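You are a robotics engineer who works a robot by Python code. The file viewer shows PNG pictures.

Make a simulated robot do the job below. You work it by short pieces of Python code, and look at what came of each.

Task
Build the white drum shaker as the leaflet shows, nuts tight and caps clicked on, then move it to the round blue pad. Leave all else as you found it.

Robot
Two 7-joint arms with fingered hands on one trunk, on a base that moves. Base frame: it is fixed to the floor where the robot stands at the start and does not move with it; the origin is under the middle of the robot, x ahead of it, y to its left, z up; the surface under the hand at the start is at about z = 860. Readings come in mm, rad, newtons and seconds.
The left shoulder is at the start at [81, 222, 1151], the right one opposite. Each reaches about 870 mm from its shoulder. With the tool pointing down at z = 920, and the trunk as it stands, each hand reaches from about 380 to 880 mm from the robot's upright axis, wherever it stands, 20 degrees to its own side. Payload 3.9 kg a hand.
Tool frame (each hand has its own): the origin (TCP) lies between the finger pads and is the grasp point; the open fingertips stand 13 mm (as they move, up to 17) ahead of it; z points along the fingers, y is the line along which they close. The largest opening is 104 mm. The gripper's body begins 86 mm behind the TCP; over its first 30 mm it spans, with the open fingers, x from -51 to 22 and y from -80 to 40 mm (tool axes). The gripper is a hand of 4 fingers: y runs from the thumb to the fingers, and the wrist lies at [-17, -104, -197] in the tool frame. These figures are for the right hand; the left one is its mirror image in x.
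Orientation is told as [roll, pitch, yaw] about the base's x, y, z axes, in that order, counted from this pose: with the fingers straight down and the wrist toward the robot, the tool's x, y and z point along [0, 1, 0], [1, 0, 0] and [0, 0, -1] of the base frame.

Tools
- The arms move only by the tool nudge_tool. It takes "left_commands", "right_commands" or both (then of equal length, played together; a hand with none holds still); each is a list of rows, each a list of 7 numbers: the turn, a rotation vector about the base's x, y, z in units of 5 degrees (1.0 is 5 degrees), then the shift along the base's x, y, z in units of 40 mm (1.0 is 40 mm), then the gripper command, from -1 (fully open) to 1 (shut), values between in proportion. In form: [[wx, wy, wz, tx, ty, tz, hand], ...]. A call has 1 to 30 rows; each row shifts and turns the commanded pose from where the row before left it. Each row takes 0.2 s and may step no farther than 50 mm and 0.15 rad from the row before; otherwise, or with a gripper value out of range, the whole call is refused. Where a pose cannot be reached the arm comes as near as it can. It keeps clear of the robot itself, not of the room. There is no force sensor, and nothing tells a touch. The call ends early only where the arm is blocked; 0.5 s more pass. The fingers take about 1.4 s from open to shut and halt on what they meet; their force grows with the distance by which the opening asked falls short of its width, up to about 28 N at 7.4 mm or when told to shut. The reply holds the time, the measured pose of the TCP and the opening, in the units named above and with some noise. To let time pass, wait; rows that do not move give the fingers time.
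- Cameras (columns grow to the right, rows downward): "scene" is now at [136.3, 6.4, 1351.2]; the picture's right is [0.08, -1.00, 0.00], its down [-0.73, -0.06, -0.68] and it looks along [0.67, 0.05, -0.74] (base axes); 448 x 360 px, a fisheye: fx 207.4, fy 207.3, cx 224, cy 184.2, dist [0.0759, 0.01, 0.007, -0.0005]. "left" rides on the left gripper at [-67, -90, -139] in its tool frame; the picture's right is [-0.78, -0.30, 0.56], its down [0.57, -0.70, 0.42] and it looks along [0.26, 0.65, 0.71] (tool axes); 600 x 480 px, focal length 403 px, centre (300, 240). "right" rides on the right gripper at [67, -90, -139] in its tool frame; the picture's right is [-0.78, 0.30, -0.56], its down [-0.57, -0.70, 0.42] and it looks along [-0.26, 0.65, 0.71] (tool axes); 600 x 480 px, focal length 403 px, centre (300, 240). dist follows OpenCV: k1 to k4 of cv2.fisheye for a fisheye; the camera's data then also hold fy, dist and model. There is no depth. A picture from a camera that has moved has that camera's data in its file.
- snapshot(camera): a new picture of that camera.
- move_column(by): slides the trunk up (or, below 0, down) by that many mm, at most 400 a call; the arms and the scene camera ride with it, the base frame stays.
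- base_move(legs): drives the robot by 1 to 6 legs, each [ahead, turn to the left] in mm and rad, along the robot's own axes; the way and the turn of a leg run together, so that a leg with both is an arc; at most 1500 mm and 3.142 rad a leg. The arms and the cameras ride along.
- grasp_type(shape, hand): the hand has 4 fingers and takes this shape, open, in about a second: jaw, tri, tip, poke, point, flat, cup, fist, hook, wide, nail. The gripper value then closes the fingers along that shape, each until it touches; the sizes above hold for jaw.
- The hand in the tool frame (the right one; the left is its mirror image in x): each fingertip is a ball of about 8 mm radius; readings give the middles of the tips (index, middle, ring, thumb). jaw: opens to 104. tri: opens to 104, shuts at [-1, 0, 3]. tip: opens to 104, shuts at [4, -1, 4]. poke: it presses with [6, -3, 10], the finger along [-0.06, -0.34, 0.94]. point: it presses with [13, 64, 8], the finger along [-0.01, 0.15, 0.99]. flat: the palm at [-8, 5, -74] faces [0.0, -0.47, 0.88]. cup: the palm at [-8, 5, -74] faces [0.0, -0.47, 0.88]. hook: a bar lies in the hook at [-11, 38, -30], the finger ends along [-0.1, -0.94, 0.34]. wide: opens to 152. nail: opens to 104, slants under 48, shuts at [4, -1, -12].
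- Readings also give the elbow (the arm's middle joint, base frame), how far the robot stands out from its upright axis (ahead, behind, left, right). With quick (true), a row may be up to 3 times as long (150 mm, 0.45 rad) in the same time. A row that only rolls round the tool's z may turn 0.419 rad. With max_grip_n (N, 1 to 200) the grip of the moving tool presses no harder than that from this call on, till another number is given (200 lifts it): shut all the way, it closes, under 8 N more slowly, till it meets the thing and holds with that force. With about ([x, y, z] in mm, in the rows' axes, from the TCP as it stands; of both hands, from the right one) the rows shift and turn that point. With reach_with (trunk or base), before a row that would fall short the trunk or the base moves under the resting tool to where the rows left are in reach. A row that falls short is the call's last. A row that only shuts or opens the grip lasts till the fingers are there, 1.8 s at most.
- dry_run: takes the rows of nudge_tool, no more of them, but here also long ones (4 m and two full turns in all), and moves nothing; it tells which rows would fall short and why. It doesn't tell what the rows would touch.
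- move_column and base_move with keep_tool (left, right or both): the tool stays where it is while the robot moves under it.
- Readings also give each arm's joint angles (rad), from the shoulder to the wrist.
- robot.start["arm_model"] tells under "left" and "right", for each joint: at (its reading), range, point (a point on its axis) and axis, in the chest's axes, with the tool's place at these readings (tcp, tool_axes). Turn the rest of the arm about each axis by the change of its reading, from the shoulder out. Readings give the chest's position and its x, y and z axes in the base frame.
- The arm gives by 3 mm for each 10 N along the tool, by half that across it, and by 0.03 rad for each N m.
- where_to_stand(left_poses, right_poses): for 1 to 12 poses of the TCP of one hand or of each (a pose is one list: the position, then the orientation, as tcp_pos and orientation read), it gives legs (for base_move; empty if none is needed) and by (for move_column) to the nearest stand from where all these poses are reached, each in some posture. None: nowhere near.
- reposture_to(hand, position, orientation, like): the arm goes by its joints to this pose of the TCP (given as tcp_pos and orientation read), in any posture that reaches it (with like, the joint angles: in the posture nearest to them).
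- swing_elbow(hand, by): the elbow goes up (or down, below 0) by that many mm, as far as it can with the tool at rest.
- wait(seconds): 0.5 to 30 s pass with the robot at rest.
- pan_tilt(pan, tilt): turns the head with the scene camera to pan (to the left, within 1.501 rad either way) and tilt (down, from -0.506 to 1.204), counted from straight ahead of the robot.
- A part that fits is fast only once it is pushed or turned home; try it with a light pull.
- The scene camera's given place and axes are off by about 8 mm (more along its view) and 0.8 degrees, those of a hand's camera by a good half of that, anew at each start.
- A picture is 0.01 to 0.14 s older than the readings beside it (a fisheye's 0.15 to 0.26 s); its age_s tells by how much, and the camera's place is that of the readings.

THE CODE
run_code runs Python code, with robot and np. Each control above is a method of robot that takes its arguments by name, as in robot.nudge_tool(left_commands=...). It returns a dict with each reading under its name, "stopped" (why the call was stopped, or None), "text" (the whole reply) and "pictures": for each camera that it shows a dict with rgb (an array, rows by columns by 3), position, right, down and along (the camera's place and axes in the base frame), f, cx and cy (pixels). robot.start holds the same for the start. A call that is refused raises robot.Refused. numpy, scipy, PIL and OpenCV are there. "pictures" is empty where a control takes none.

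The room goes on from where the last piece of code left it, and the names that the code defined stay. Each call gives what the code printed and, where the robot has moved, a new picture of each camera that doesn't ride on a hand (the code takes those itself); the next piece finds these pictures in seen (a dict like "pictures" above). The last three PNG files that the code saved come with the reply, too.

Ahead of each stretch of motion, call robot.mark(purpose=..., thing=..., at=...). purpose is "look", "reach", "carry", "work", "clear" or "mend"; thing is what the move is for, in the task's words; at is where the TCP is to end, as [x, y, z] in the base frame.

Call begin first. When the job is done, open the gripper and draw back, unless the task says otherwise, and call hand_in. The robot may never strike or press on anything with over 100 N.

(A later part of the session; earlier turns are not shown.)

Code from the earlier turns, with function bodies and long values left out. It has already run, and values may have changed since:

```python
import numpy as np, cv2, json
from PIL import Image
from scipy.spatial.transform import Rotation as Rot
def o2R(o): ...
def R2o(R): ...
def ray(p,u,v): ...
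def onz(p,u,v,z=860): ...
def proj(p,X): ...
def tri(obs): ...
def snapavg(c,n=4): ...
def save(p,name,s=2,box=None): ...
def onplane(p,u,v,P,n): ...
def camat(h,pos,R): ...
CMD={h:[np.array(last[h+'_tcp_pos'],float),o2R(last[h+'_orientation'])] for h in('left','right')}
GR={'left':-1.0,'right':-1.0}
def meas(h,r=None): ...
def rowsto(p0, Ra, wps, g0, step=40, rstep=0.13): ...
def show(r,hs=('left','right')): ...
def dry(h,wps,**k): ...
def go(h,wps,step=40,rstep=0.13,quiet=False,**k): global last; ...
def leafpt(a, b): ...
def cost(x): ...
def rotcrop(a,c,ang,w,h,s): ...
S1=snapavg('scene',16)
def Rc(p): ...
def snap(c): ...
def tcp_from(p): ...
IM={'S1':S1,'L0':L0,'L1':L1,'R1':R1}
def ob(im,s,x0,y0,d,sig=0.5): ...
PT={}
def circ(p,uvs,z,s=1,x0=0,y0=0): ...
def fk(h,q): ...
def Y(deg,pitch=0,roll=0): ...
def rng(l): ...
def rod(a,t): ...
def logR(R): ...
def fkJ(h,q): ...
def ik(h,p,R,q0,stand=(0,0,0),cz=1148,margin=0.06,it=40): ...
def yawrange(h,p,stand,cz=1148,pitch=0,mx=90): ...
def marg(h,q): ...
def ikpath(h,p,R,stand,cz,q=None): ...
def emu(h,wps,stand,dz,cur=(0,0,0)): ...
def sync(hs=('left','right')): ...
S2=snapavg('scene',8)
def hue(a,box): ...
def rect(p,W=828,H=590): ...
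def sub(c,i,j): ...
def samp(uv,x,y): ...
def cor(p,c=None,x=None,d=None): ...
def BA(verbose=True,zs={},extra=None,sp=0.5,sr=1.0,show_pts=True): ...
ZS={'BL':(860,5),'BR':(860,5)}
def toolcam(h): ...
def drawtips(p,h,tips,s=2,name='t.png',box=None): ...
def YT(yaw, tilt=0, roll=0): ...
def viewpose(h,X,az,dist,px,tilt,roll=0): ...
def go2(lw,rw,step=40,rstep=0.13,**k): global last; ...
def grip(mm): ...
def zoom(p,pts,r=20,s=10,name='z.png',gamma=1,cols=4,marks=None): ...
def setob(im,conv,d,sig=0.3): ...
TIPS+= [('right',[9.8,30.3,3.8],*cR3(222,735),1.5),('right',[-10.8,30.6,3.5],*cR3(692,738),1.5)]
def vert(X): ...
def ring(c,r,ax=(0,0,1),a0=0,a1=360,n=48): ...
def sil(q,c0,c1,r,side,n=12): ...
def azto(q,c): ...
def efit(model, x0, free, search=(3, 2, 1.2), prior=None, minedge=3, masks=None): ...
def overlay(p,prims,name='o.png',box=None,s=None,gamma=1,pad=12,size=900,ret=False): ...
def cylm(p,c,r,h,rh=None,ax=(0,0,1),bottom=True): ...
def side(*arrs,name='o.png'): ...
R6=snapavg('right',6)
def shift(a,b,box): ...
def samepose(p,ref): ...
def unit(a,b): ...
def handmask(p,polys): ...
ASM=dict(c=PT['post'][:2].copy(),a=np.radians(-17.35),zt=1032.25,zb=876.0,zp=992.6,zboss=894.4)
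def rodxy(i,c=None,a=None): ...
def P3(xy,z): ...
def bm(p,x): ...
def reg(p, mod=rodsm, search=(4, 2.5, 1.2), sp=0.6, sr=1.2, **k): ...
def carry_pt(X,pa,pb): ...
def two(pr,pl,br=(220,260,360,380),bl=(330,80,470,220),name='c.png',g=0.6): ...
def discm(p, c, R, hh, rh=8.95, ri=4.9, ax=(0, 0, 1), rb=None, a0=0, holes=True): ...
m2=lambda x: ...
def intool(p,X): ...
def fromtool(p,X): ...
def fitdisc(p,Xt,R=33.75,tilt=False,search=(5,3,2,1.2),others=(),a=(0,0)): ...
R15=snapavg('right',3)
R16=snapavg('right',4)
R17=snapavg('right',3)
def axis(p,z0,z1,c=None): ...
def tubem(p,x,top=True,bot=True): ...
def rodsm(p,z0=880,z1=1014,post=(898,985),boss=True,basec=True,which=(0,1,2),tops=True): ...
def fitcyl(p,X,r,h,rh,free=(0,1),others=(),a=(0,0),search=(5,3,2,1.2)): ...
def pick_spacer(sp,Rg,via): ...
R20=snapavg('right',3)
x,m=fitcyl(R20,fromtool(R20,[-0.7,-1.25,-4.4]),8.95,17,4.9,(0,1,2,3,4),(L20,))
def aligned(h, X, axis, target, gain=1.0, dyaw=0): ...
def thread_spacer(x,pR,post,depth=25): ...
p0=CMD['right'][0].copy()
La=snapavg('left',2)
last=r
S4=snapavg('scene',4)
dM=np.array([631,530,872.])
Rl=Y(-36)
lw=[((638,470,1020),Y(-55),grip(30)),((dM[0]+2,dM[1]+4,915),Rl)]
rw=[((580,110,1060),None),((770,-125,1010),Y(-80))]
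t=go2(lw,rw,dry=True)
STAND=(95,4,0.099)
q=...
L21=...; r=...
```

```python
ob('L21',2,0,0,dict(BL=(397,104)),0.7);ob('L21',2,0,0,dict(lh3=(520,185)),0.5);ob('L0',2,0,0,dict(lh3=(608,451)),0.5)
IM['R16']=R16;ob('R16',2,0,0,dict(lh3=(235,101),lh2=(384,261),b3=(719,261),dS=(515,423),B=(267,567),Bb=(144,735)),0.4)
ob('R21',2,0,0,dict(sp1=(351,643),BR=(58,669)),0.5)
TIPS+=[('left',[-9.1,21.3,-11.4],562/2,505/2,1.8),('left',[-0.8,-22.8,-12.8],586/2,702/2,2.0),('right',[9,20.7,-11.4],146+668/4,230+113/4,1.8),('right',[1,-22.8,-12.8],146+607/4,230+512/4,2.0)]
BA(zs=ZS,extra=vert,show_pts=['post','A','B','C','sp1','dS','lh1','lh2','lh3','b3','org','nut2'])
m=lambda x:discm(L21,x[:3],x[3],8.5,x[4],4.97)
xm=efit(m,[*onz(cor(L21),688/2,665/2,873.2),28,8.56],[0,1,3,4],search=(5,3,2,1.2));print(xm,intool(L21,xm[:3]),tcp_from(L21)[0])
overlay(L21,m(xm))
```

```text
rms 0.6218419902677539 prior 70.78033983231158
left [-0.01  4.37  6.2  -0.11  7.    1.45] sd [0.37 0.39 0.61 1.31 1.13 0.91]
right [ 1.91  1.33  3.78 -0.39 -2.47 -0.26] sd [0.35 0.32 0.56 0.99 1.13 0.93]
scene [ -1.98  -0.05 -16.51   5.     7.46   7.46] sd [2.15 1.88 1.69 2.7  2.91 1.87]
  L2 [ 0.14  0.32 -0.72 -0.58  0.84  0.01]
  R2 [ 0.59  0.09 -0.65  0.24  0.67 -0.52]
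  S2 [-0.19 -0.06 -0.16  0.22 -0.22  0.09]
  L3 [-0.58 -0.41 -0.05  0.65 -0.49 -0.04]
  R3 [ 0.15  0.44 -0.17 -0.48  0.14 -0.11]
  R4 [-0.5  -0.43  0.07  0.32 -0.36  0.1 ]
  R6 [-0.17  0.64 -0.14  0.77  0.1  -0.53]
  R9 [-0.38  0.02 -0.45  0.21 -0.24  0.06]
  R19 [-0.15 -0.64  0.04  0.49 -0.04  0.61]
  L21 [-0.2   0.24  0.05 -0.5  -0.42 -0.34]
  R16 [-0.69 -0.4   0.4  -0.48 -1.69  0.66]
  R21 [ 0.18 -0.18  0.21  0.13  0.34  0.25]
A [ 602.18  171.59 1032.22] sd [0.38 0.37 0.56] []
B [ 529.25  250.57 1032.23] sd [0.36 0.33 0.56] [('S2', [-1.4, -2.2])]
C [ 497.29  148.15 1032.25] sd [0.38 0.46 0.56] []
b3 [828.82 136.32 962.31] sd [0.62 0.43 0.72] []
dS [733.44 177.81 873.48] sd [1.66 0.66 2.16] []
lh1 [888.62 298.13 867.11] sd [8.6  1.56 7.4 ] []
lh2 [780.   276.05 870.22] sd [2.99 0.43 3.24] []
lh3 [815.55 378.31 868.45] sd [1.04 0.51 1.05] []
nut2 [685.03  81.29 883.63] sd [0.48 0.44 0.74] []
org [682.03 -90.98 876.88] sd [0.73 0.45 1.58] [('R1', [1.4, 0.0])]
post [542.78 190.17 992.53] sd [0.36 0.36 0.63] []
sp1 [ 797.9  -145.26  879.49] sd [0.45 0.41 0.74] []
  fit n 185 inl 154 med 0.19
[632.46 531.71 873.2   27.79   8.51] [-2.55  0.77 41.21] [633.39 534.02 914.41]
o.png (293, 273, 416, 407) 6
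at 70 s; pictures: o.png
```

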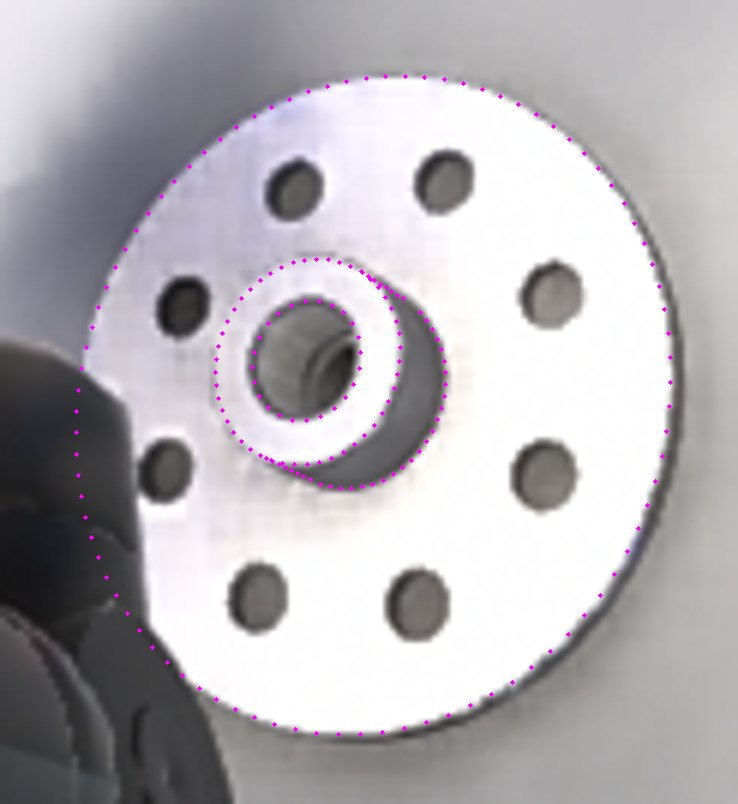

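```python
ASM['c']=np.array([542.85,190.13])
p0,Rl=CMD['left'];d=Rl@np.array([1.95,2.3,0])
r=go('left',[(p0+d+[0,0,-38],None,grip(26),14),(p0+d+[0,0,-55.3],None,None,6)])
L22=snapavg('left',3);print(r['left_fingertips'],tcp_from(L22)[0])
xx,m=fitdisc(L22,[-4.5,-1.5,-14.5],R=27.8);T=intool(L22,xx[:3])
overlay(L22,m(xx),pad=40,gamma=.8)
```

```text
left pos [635.1 533.2 858.9] ori [-0.004, 0.001, -0.631] open 26.0 err [-0.91 -1.03 -0.8 ] rerr 0.005
[[-8.4, 19.9, -12.1], [11.6, -3.5, -44.5], [29.9, -7.2, -54.8], [-0.4, -22.4, -12.9]] [636.04 533.07 859.64]
  fit n 154 inl 97 med 0.38
disc [633.17 531.55 873.12] tilt deg [0. 0.] tool [ -2.99  -1.44 -13.47]
o.png (200, 205, 394, 418) 4
at 72 s; pictures: scene, o.png
```

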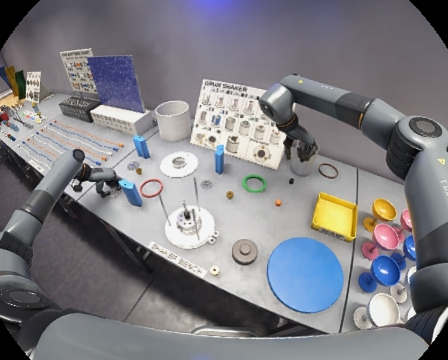

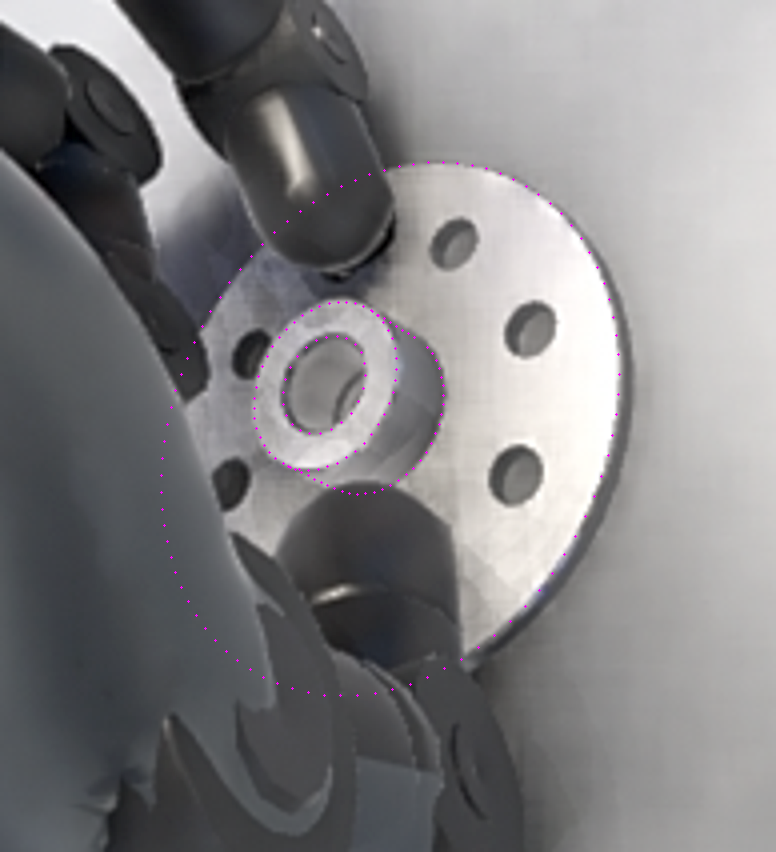

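```python
p0,Rl=CMD['left'];d=Rl@np.array([1.2,0,1.4])
r=go('left',[(p0+d,None),(None,None,1.0)],max_grip_n=5)
robot.mark(purpose='carry',thing='middle disc',at=[546,195,975])
r=go('left',[(CMD['left'][0]+[0,0,12],None,None,6)])
L23=snapavg('left',3);print(r['left_fingertips'],tcp_from(L23)[0])
xx,m=fitdisc(L23,[-4.3,-2.5,-14],R=27.8,tilt=True);Xt=intool(L23,xx[:3])
overlay(L23,m(xx),pad=40,gamma=.8)
p0=CMD['left'][0].copy()
for yaw in(-33,-60,-109):
    Rp=Y(yaw);tg=P3(ASM['c'],1046)-Rp@np.array([Xt[0],Xt[1],0])
    print(yaw,dry('left',[(p0+[0,0,130],None),((600,400,1050),Y((yaw-36)/2)),(tg,Rp),(tg-[0,0,75],Rp)]).split('\n')[0])
```

```text
left pos [635.7 533.8 859. ] ori [-0.005, -0.001, -0.628] open 17.4 err [-1.01 -1.4   0.7 ] rerr 0.005
left pos [636.7 534.9 867.5] ori [-0.004, 0.002, -0.63] open 13.4 err [-0.01 -0.3  -2.8 ] rerr 0.005
[[-7.6, 12.2, -12.2], [10.6, -3.0, -55.3], [29.7, -6.3, -61.4], [-1.1, -17.3, -14.2]] [636.71 533.48 868.15]
  fit n 109 inl 77 med 0.19
disc [634.25 531.46 879.76] tilt deg [ 1.92 -1.88] tool [ -3.14  -0.83 -11.6 ]
o.png (203, 207, 396, 418) 4
-33 every row is in reach
-60 every row is in reach
-109 every row is in reach
at 74 s; pictures: scene, o.png
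```

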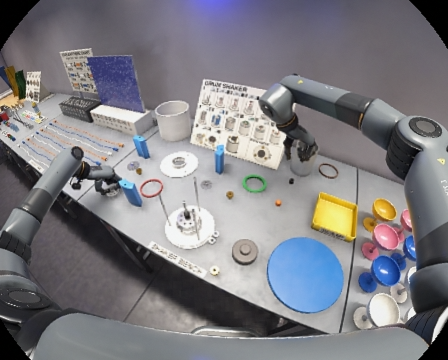

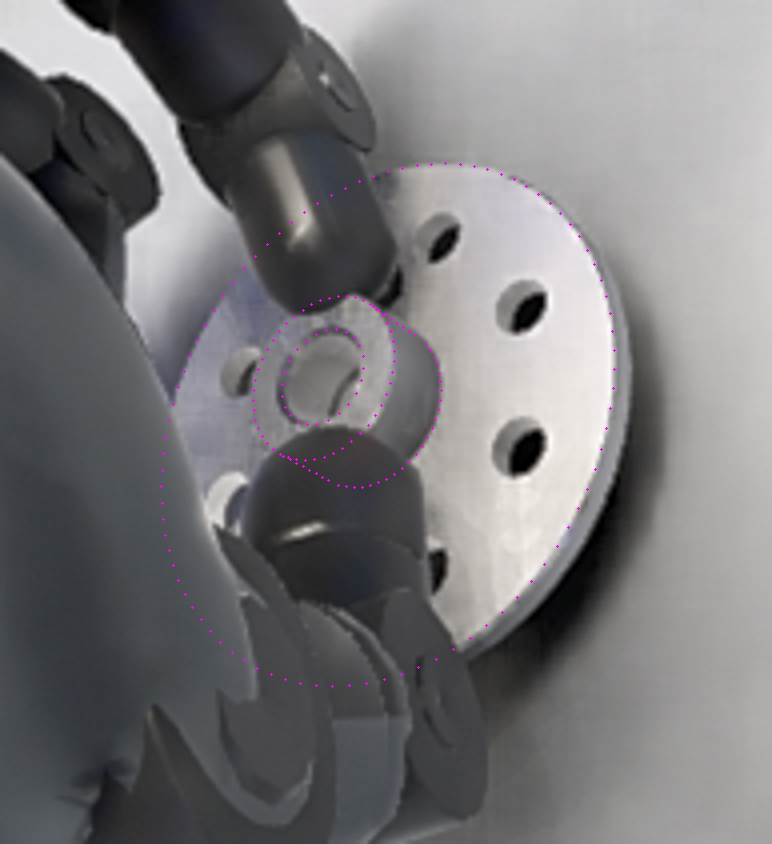

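```python
def discm(p,c,R,hh,rh=8.56,ri=4.97,ax=(0,0,1),rb=None,a0=0,rho=3):
    a=np.array(ax,float)/np.linalg.norm(ax);c=np.array(c,float);o=cylm(p,c,rh,hh,ri,a)+[(p,*ring(c-hh*a,R,a,n=90))]
    if rb:
        for P in ring(c-hh*a,rb,a,a0,a0+360,8)[0]:o.append((p,*ring(P,rho,a,n=14)))
    return o
def holeang(p,c,uv):
    X=onz(cor(p),*uv,c[2]-8.5)-c;return np.degrees(np.arctan2(X[1],X[0]))%45,np.hypot(*X[:2])
a0,rb=holeang(L21,xm[:3],(770/2,644/2))
m=lambda x:discm(L21,x[:3],x[3],8.5,rb=x[4],a0=x[5],rho=x[6])
gm=efit(m,[*xm[:3],27.8,rb,a0,2.8],[0,1,3,4,5,6],search=(2,1.2));print(gm)
def fitdisc2(p,Xt,G,uvhole=None,a0=None,others=(),a=(0,0),zt=None,search=(4,2.5,1.5,1.2)):
    X=fromtool(p,Xt)
    if a0 is None:a0=holeang(p,X,uvhole)[0]
    m=lambda x:sum([discm(q,x[:3],G[0],8.5,ax=unit(x[3],x[4]),rb=G[1],a0=x[5],rho=G[2]) for q in(p,*others)],[])
    pr=(lambda x:np.array([(intool(p,x[:3])[2]-zt[0])/zt[1]*0.4])) if zt else None
    x=efit(m,[*X,*a,a0],[0,1,2,3,4,5],search=search,prior=pr);print('disc',x[:3],'tilt deg',np.degrees(x[3:5]),'tool',intool(p,x[:3]));return x,m
GM=(gm[3],gm[4],gm[6])
x,m=fitdisc2(L22,[-3,-1.44,-13.5],GM,(200+531/4,205+329/4))
x,m=fitdisc2(L23,[-3.8,-2,-13.5],GM,(203+522/4,207+306/4));overlay(L23,m(x),pad=20,gamma=.8,size=1100)
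zoom(R15,[(305,308)],r=25,s=10,name='a.png',gamma=.7);zoom(R17,[(305,308)],r=25,s=10,name='b.png',gamma=.7)
side(np.array(Image.open('a.png')),np.array(Image.open('b.png')),name='a.png')
```

```text
fit n 297 inl 269 med 0.09
[632.5  531.72 873.2   27.8   19.03   1.32   2.77]
  fit n 225 inl 165 med 0.28
disc [632.88 531.51 873.5 ] tilt deg [ 0.48 -0.43] tool [ -3.2   -1.64 -13.84]
  fit n 181 inl 135 med 0.23
disc [634.2  531.44 879.89] tilt deg [ 1.87 -1.89] tool [ -3.19  -0.85 -11.73]
o.png (223, 227, 376, 398) 6
a.png [(280, 283)] tile 500
b.png [(280, 283)] tile 500
at 74 s; pictures: o.png, b.png, a.png
```

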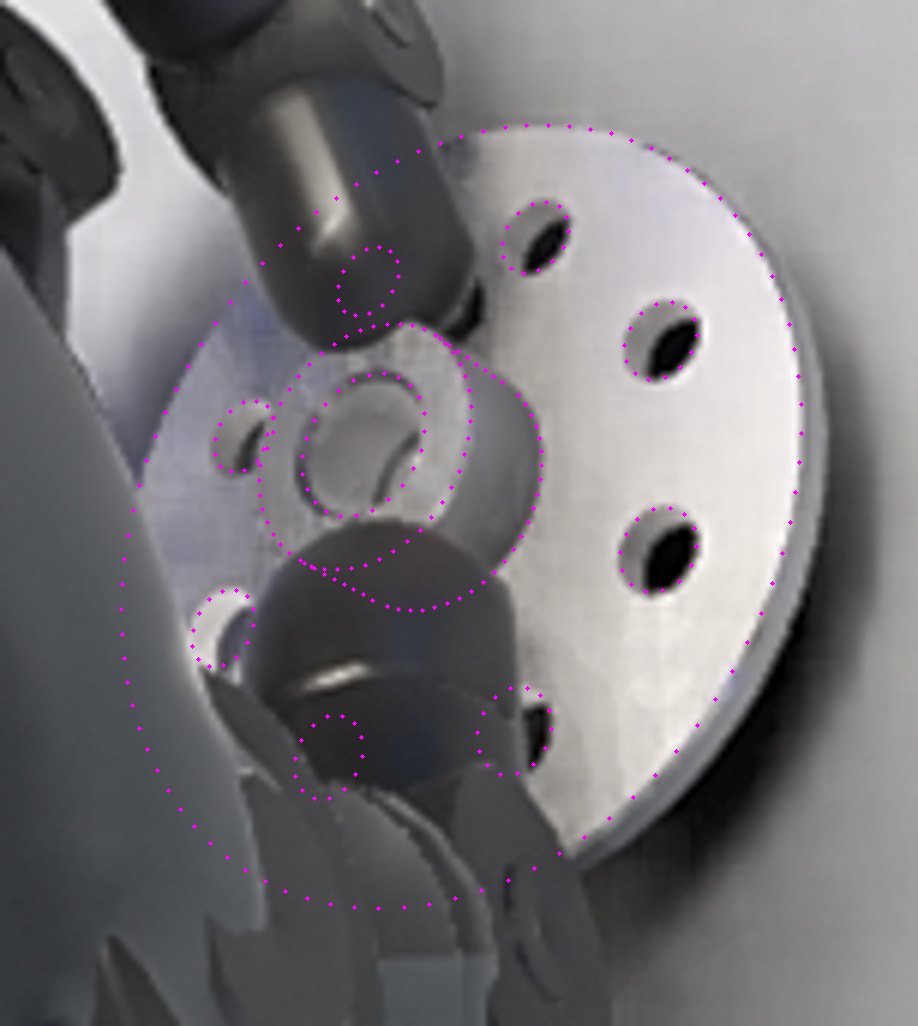

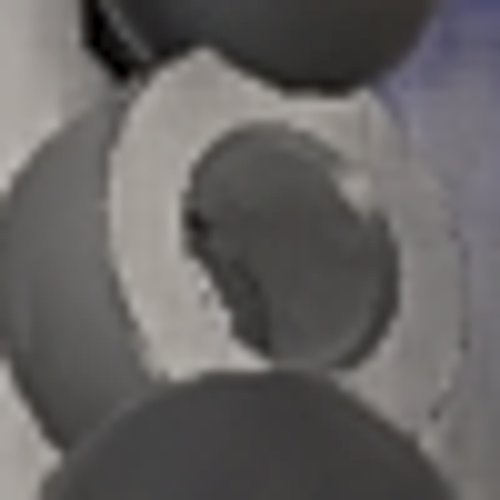

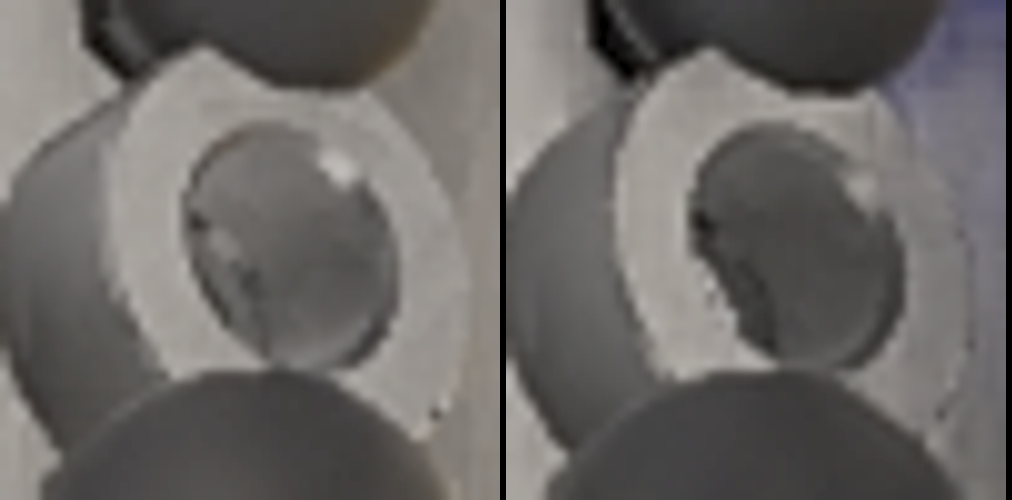

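```python
Xt=np.array([-3.5,-1.4,-12.7]);xM=x.copy()
p0=CMD['left'][0].copy();Rp=Y(-107);tg=P3(ASM['c'],1047)-Rp@np.array([Xt[0],Xt[1],0])
robot.mark(purpose='carry',thing='middle disc',at=[tg[0],tg[1],975])
r=go('left',[(p0+[0,0,30],None,None,15),(p0+[0,-5,125],Y(-42),None,32),((600,400,1052),Y(-75),None,35),(tg+[9,32,6],Rp,None,35),(tg,None,None,16)])
sp=PT['sp1'];Rg=Y(-84)
robot.mark(purpose='reach',thing='black spacer',at=[sp[0],sp[1],875])
r=pick_spacer(sp,Rg,[((794,-143,930),Rg,grip(30))])
p0=CMD['right'][0].copy()
vr=viewpose('right',P3(ASM['c'],1005),-112,270,(130,100),0);print(vr[0],vr[2:])
wr=[(p0+[0,0,25],None,None,13),(p0+[-50,30,130],Y(-60)),(vr[0],vr[1])]
print(dry('right',wr))
```

```text
left pos [ 546.1  185.8 1045.7] ori [-0.002, 0.004, -1.864] open 13.4 err [ 0.31 -1.97 -1.3 ] rerr 0.006
right pos [ 796.9 -145.6  898.5] ori [-0.002, 0.001, -1.465] open 30.8 err [-1.85  0.07  1.2 ] rerr 0.002
  fit n 94 inl 78 med 0.21
cyl [ 797.19 -146.3   879.7 ] tilt deg [0. 0.] tool [ 0.18  0.7  19.65]
e [ 1.1  -1.09  0.  ]
a.png (202, 270, 333, 396) 6
right pos [ 797.4 -146.5  874.5] ori [0.0, 0.001, -1.465] open 9.9 err [-2.45  0.26 -0.8 ] rerr 0.001
[[8.1, 10.2, 2.8], [-10.9, 12.4, 3.5], [-28.6, -7.3, -58.9], [-0.2, -11.2, 1.4]]
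[ 577.15   36.39 1057.96] (np.float64(48.986160998494626), np.float64(44.71181516342227))
every row is in reach
right fingertips at the last pose, as now bent (base frame): [[577.0, 49.0, 1055.0], [593.0, 38.0, 1054.0], [595.0, 11.0, 1117.0], [569.0, 27.0, 1056.0]]
at 82 s; pictures: scene, a.png
```

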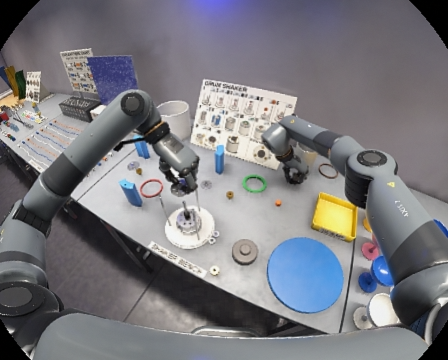

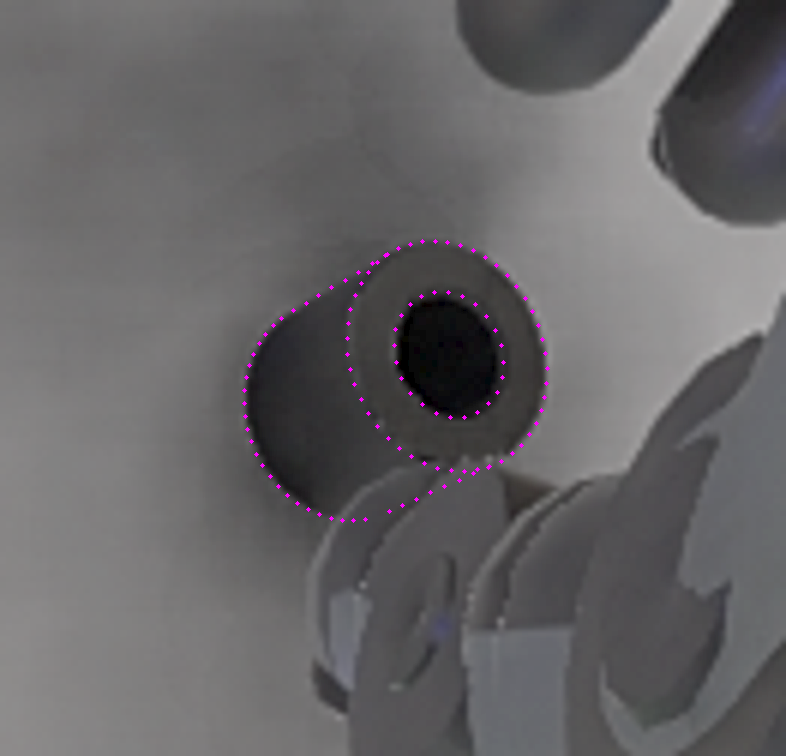

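```python
vr=viewpose('right',P3(ASM['c'],1008),-117,260,(115,85),0);print(vr[0],vr[2:])
wr=[(p0+[0,0,25],None,None,13),(p0+[-50,30,130],Y(-60)),(vr[0],vr[1])]
t=dry('right',wr);print(t)
if t.startswith('every'):
    robot.mark(purpose='carry',thing='black spacer',at=list(vr[0]))
    r=go('right',wr,step=45,rstep=0.145)
    R24=snapavg('right',4);L24=snapavg('left',4);save(R24,'r.png',2);save(L24,'l.png',2)
```

```text
[ 566.13   32.23 1050.91] (np.float64(41.087575545185246), np.float64(43.786161181638846))
every row is in reach
right fingertips at the last pose, as now bent (base frame): [[568.0, 45.0, 1048.0], [582.0, 32.0, 1047.0], [580.0, 5.0, 1110.0], [557.0, 24.0, 1049.0]]
right pos [ 567.3   33.  1051.8] ori [-0.004, -0.001, 0.721] open 8.0 err [1.17 0.77 0.89] rerr 0.006
at 86 s; pictures: scene, r.png, l.png
```

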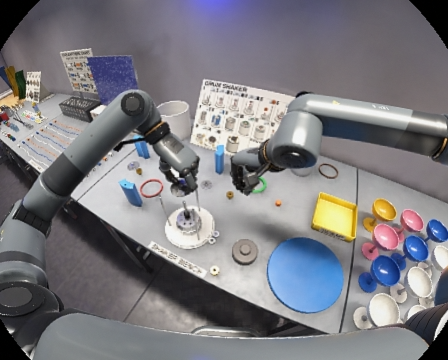

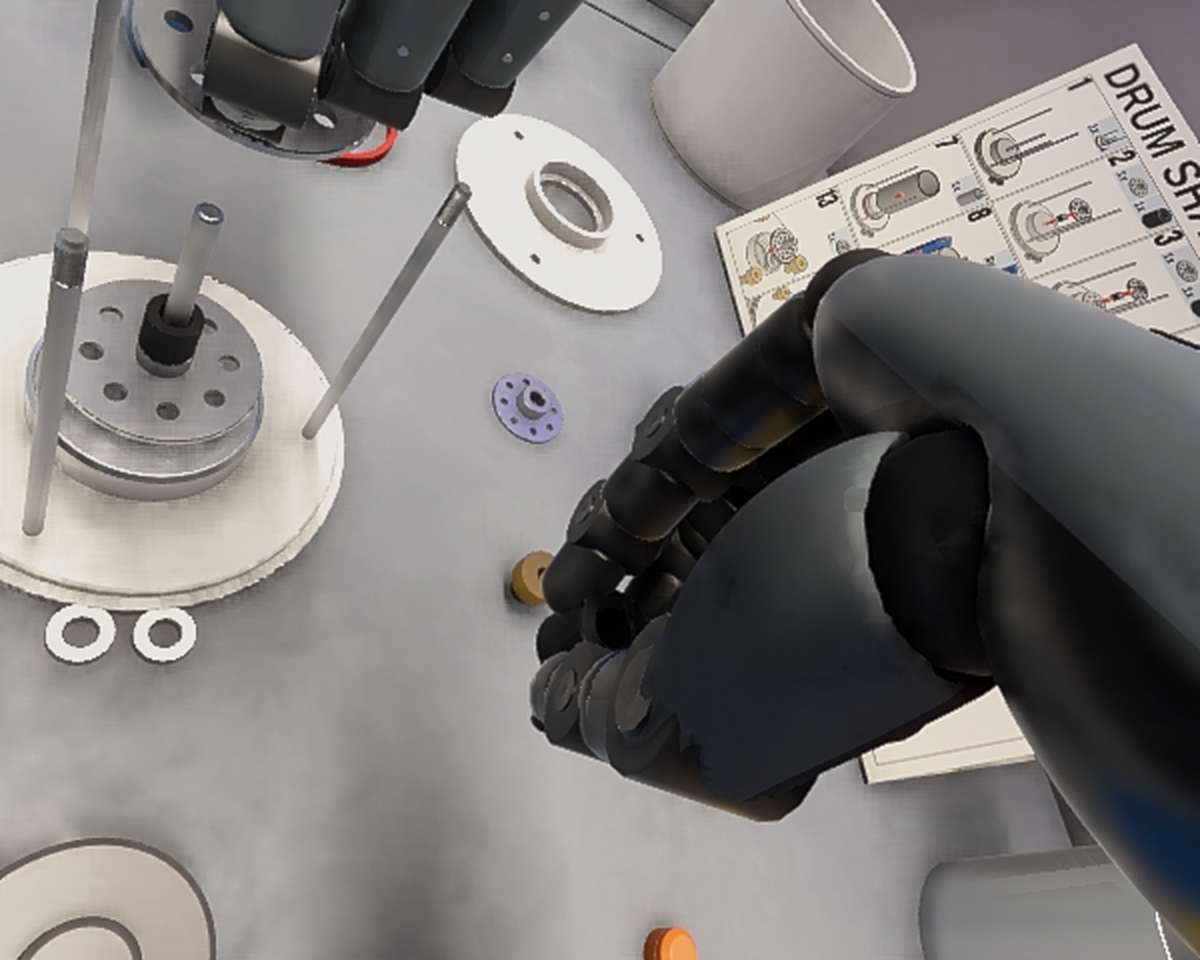

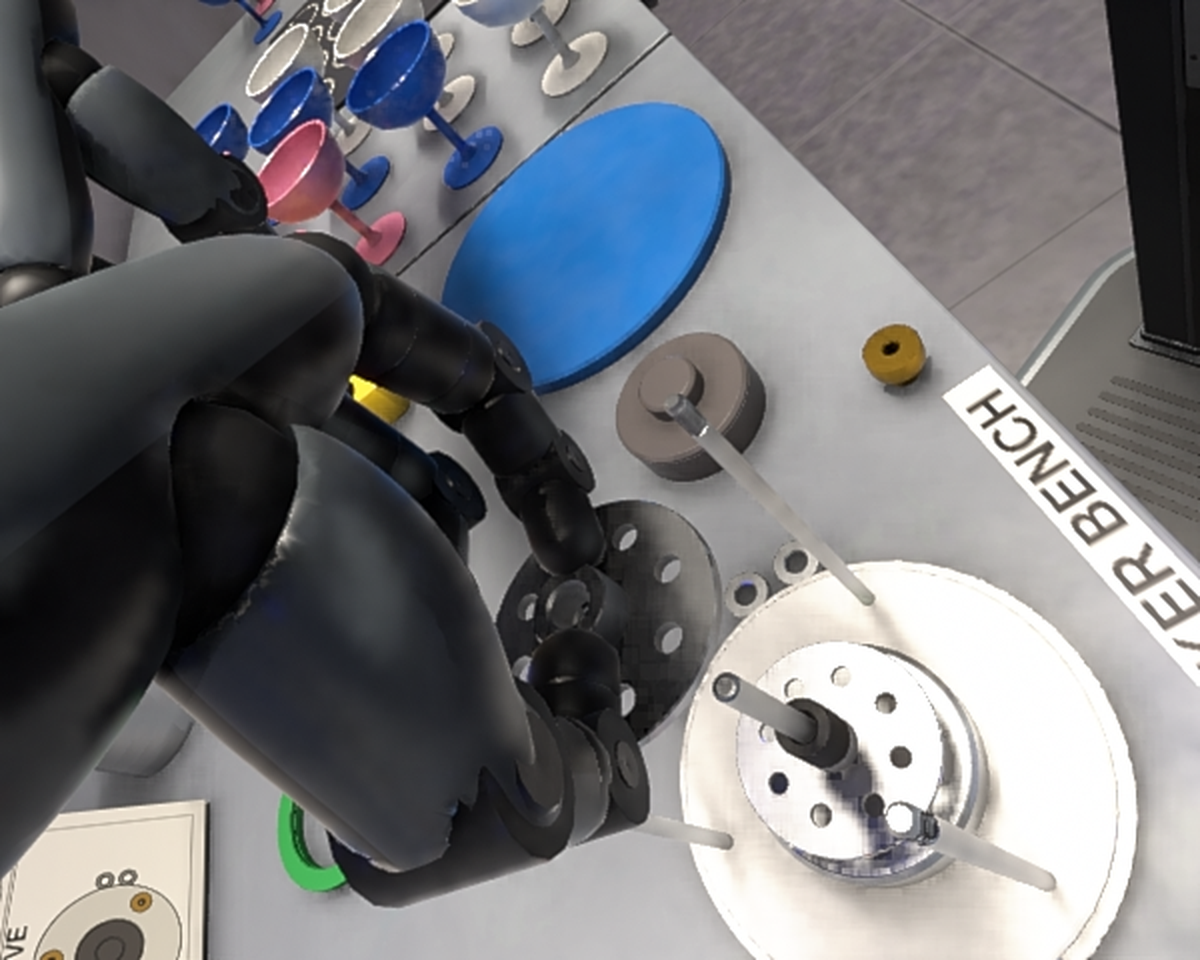

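```python
IM.update(R24=R24,L24=L24)
cR=zoom(R24,np.array([(461,190),(71,238),(209,212),(311,431),(33,526),(537,399),(519,135),(640,237),(535,259),(715,228),(1134,44),(672,942)])/2,r=16,s=12,name='a.png')
cL=zoom(L24,np.array([(900,818),(677,405),(726,686),(724,841),(1046,881),(868,598),(893,347),(209,800)])/2,r=16,s=12,name='b.png')
```

```text
a.png [(214, 79), (20, 103), (88, 90), (140, 200), (0, 247), (252, 184), (244, 52), (304, 102), (252, 114), (342, 98), (551, 6), (320, 455)] tile 384
b.png [(434, 393), (322, 186), (347, 327), (346, 404), (507, 424), (418, 283), (430, 158), (88, 384)] tile 384
at 86 s; pictures: a.png, b.png
```

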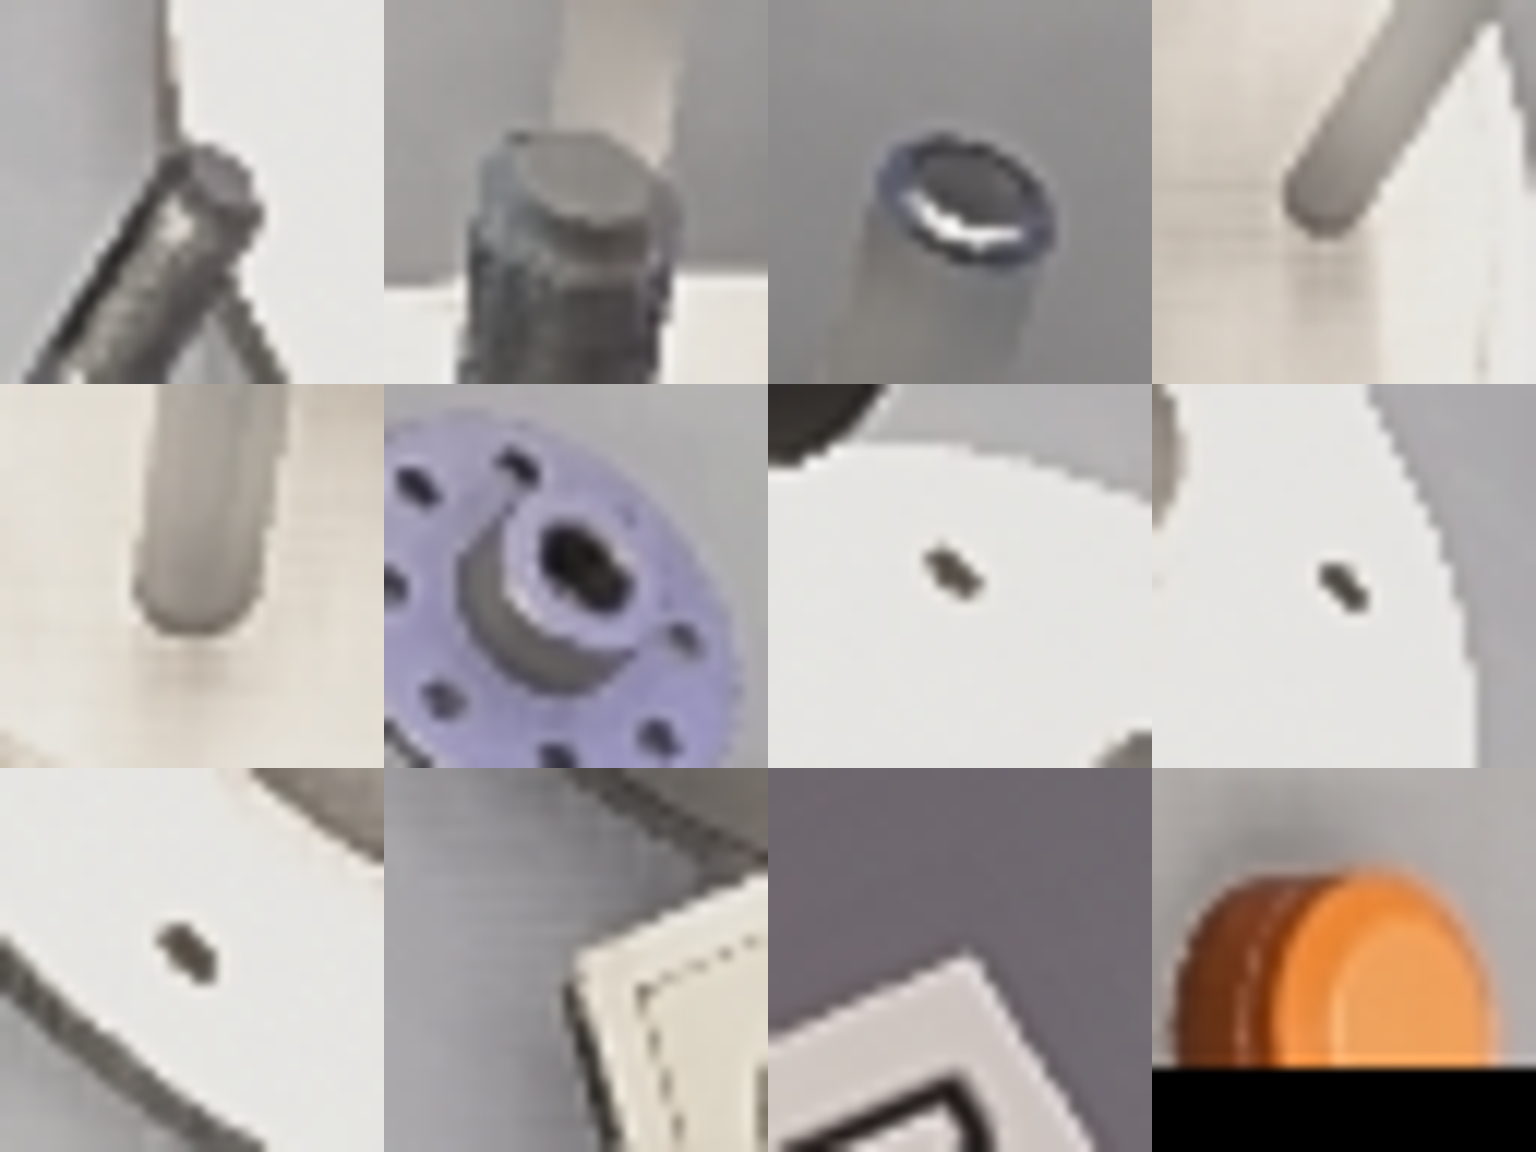

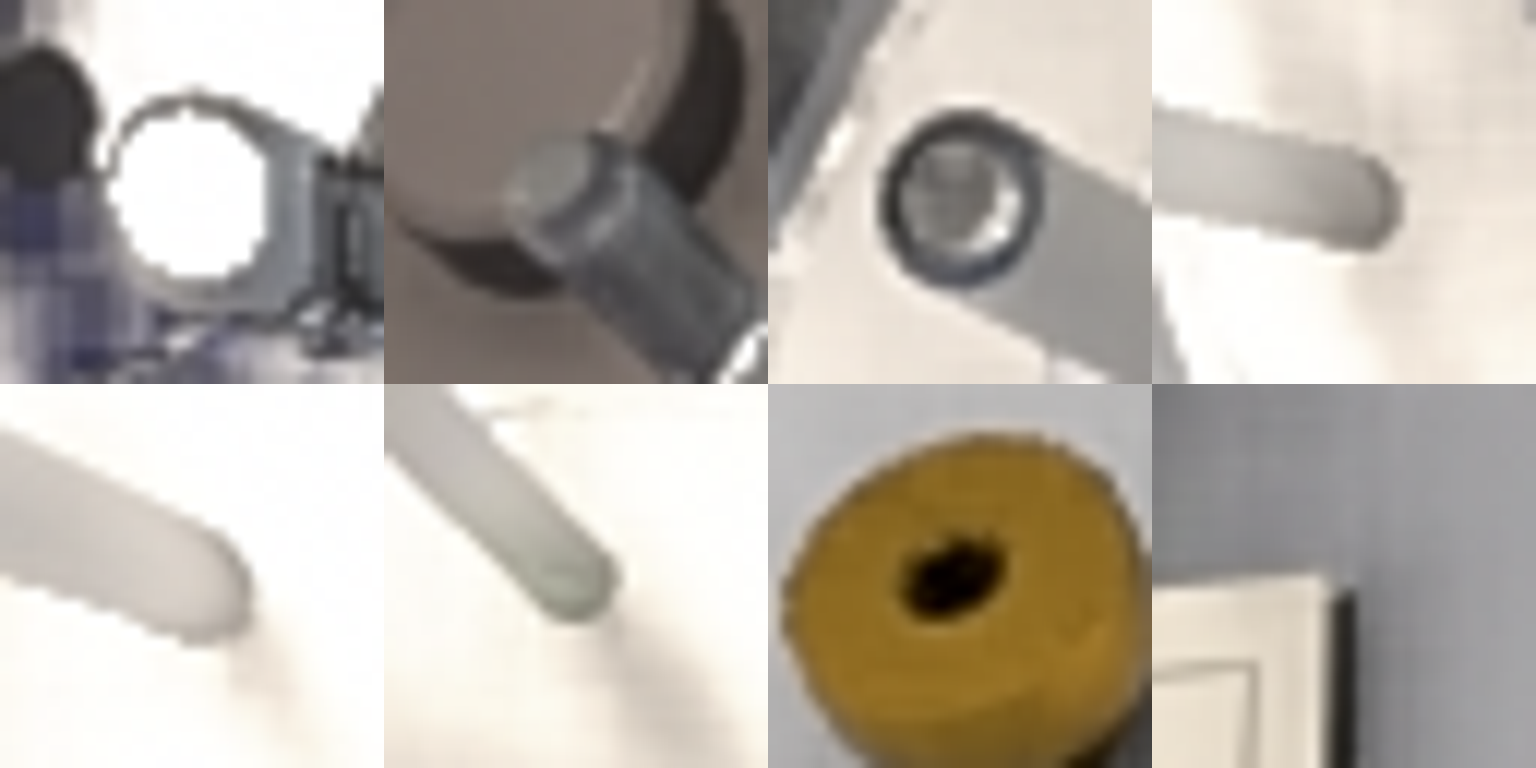

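```python
setob('R24',cR,dict(A=(214,177),C=(578,174),post=(970,184),Ab=(1326,199),Cb=(198,590),dS=(586,568),lh3=(953,572),lh1=(1343,587),lh2=(188,953),org=(1408,1000)),0.3)
setob('R24',cR,dict(BL=(568,975),TL=(968,953)),0.7)
setob('L24',cL,dict(B=(188,195),C=(553,180),post=(953,193),Ab=(1358,203),Bb=(194,587),Cb=(576,581),nut1=(953,577)),0.3)
setob('L24',cL,dict(BR=(1340,580)),0.7)
ob('L3',2.5,0,0,dict(nut1=(1262,253)),0.5);ob('S1',9,80,105,dict(nut1=(1104,1102)),0.5)
BA(zs=ZS,extra=vert,show_pts=['post','A','B','C','Ab','dS','lh1','lh2','lh3','b3','org','nut2','nut1'])
ASM['c']=((PT['A']+PT['B']+PT['C']+PT['post'])/4)[:2];ASM['zt']=PT['A'][2];ASM['zp']=PT['post'][2]
ASM['a']=np.mean([(np.arctan2(*(PT[k][:2]-ASM['c'])[::-1])-i*2*np.pi/3+np.pi)%(2*np.pi)-np.pi for i,k in enumerate('ABC')]);print(ASM,np.degrees(ASM['a']))
x,m=fitdisc2(L24,[-3.3,-1,-12.3],GM,(669/2,569/2),others=(R24,))
side(overlay(L24,m(x),gamma=.6,size=800,ret=True),overlay(R24,m(x),gamma=.7,size=800,ret=True))
```

```text
rms 0.6387744103468654 prior 89.30614765321141
left [0.48 4.45 5.81 0.53 5.71 1.47] sd [0.32 0.34 0.5  0.98 0.91 0.8 ]
right [ 2.24  1.47  3.78 -0.35 -3.4   1.65] sd [0.3  0.29 0.49 0.88 0.9  0.81]
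scene [ -2.62   0.25 -15.91   5.48   8.42   7.41] sd [1.91 1.79 1.59 2.6  2.61 1.78]
  S2 [-0.17 -0.02 -0.17  0.17 -0.19  0.06]
  L3 [-0.72 -0.54  0.06  0.59 -0.38  0.11]
  R3 [ 0.14  0.5  -0.22 -0.51  0.12 -0.17]
  R4 [-0.57 -0.38  0.05  0.29 -0.41  0.11]
  R6 [-0.03  0.76 -0.31  0.8   0.39 -1.26]
  R9 [-0.57 -0.18 -0.46  0.28 -0.3   0.13]
  R19 [-0.1  -0.61  0.05  0.49  0.01  0.55]
  L21 [-0.2   0.45  0.13 -0.84 -0.39 -0.35]
  R16 [-0.74 -0.24  0.37 -0.65 -1.21  0.38]
  R21 [ 0.22 -0.14  0.26  0.11  0.39  0.2 ]
  R24 [ 0.47  0.28  0.   -0.32 -0.74  2.28]
  L24 [ 0.43  0.04 -0.28  0.25 -0.62 -0.52]
A [ 601.9   171.38 1032.31] sd [0.29 0.27 0.48] []
Ab [602.01 171.37 875.59] sd [0.3  0.28 0.6 ] []
B [ 529.04  250.34 1032.32] sd [0.29 0.27 0.48] [('S2', [-1.4, -2.2])]
C [ 496.92  147.93 1032.33] sd [0.29 0.31 0.48] []
b3 [828.68 136.02 962.5 ] sd [0.57 0.39 0.67] []
dS [734.01 177.39 872.82] sd [0.59 0.34 0.81] []
lh1 [888.28 298.04 867.1 ] sd [2.13 1.21 1.73] []
lh2 [782.53 275.83 867.61] sd [0.76 0.39 0.91] []
lh3 [816.33 378.09 867.9 ] sd [0.74 0.47 0.82] []
nut1 [407.49  83.67 884.44] sd [0.55 0.82 1.07] []
nut2 [684.8   81.29 884.17] sd [0.43 0.39 0.68] []
org [681.8  -90.61 878.47] sd [0.65 0.39 1.22] [('R1', [1.6, -0.6])]
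post [542.5  189.99 992.85] sd [0.28 0.28 0.51] []
{'c': array([542.59, 189.91]), 'a': np.float64(-0.3032022395556808), 'zt': np.float64(1032.3138178808504), 'zb': 876.0, 'zp': np.float64(992.851234596411), 'zboss': 894.4} -17.372208665455055
  fit n 234 inl 133 med 0.42
disc [ 543.48  188.04 1058.66] tilt deg [-0.35 -1.65] tool [ -3.63  -1.74 -11.84]
at 86 s; pictures: o.png
```

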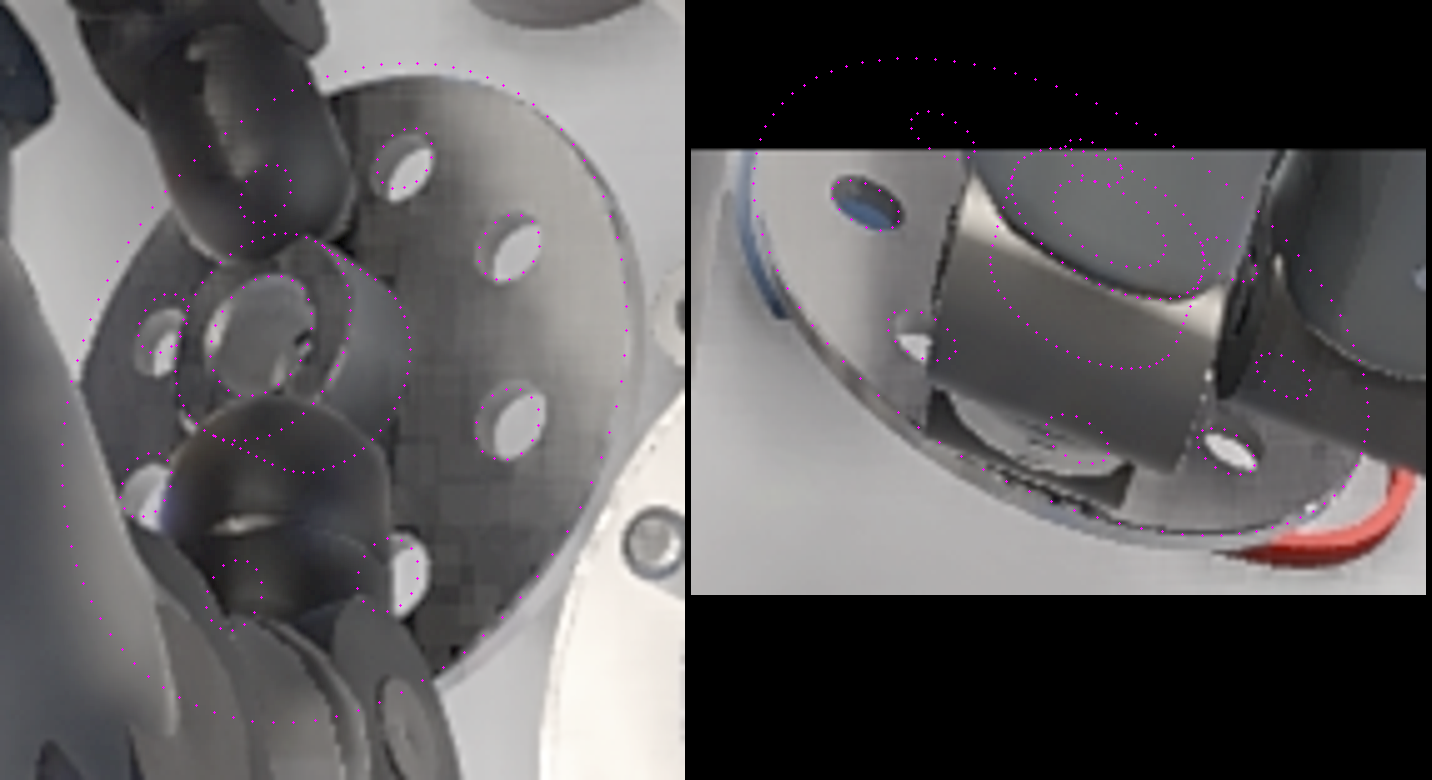

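```python
x1,m1=fitdisc2(L24,[-3.3,-1,-12.3],GM,a0=x[5],search=(5,4,3,2,1.5,1.2,1.2))
x2,m2=fitdisc2(L24,intool(L24,x1[:3]),GM,a0=x1[5],a=x1[3:5],others=(R24,),search=(3,2,1.5,1.2,1.2))
side(overlay(L24,m2(x1),gamma=.6,size=800,ret=True),overlay(R24,m2(x1),gamma=.7,size=800,ret=True),name='a.png')
side(overlay(L24,m2(x2),gamma=.6,size=800,ret=True),overlay(R24,m2(x2),gamma=.7,size=800,ret=True),name='b.png')
```

```text
fit n 167 inl 99 med 0.42
disc [ 542.58  190.71 1062.08] tilt deg [-3.49 -5.64] tool [ -5.26  -4.04 -15.26]
  fit n 205 inl 120 med 0.44
disc [ 542.64  190.42 1061.73] tilt deg [-3.53 -5.47] tool [ -5.12  -3.79 -14.91]
at 86 s; pictures: a.png, b.png
```

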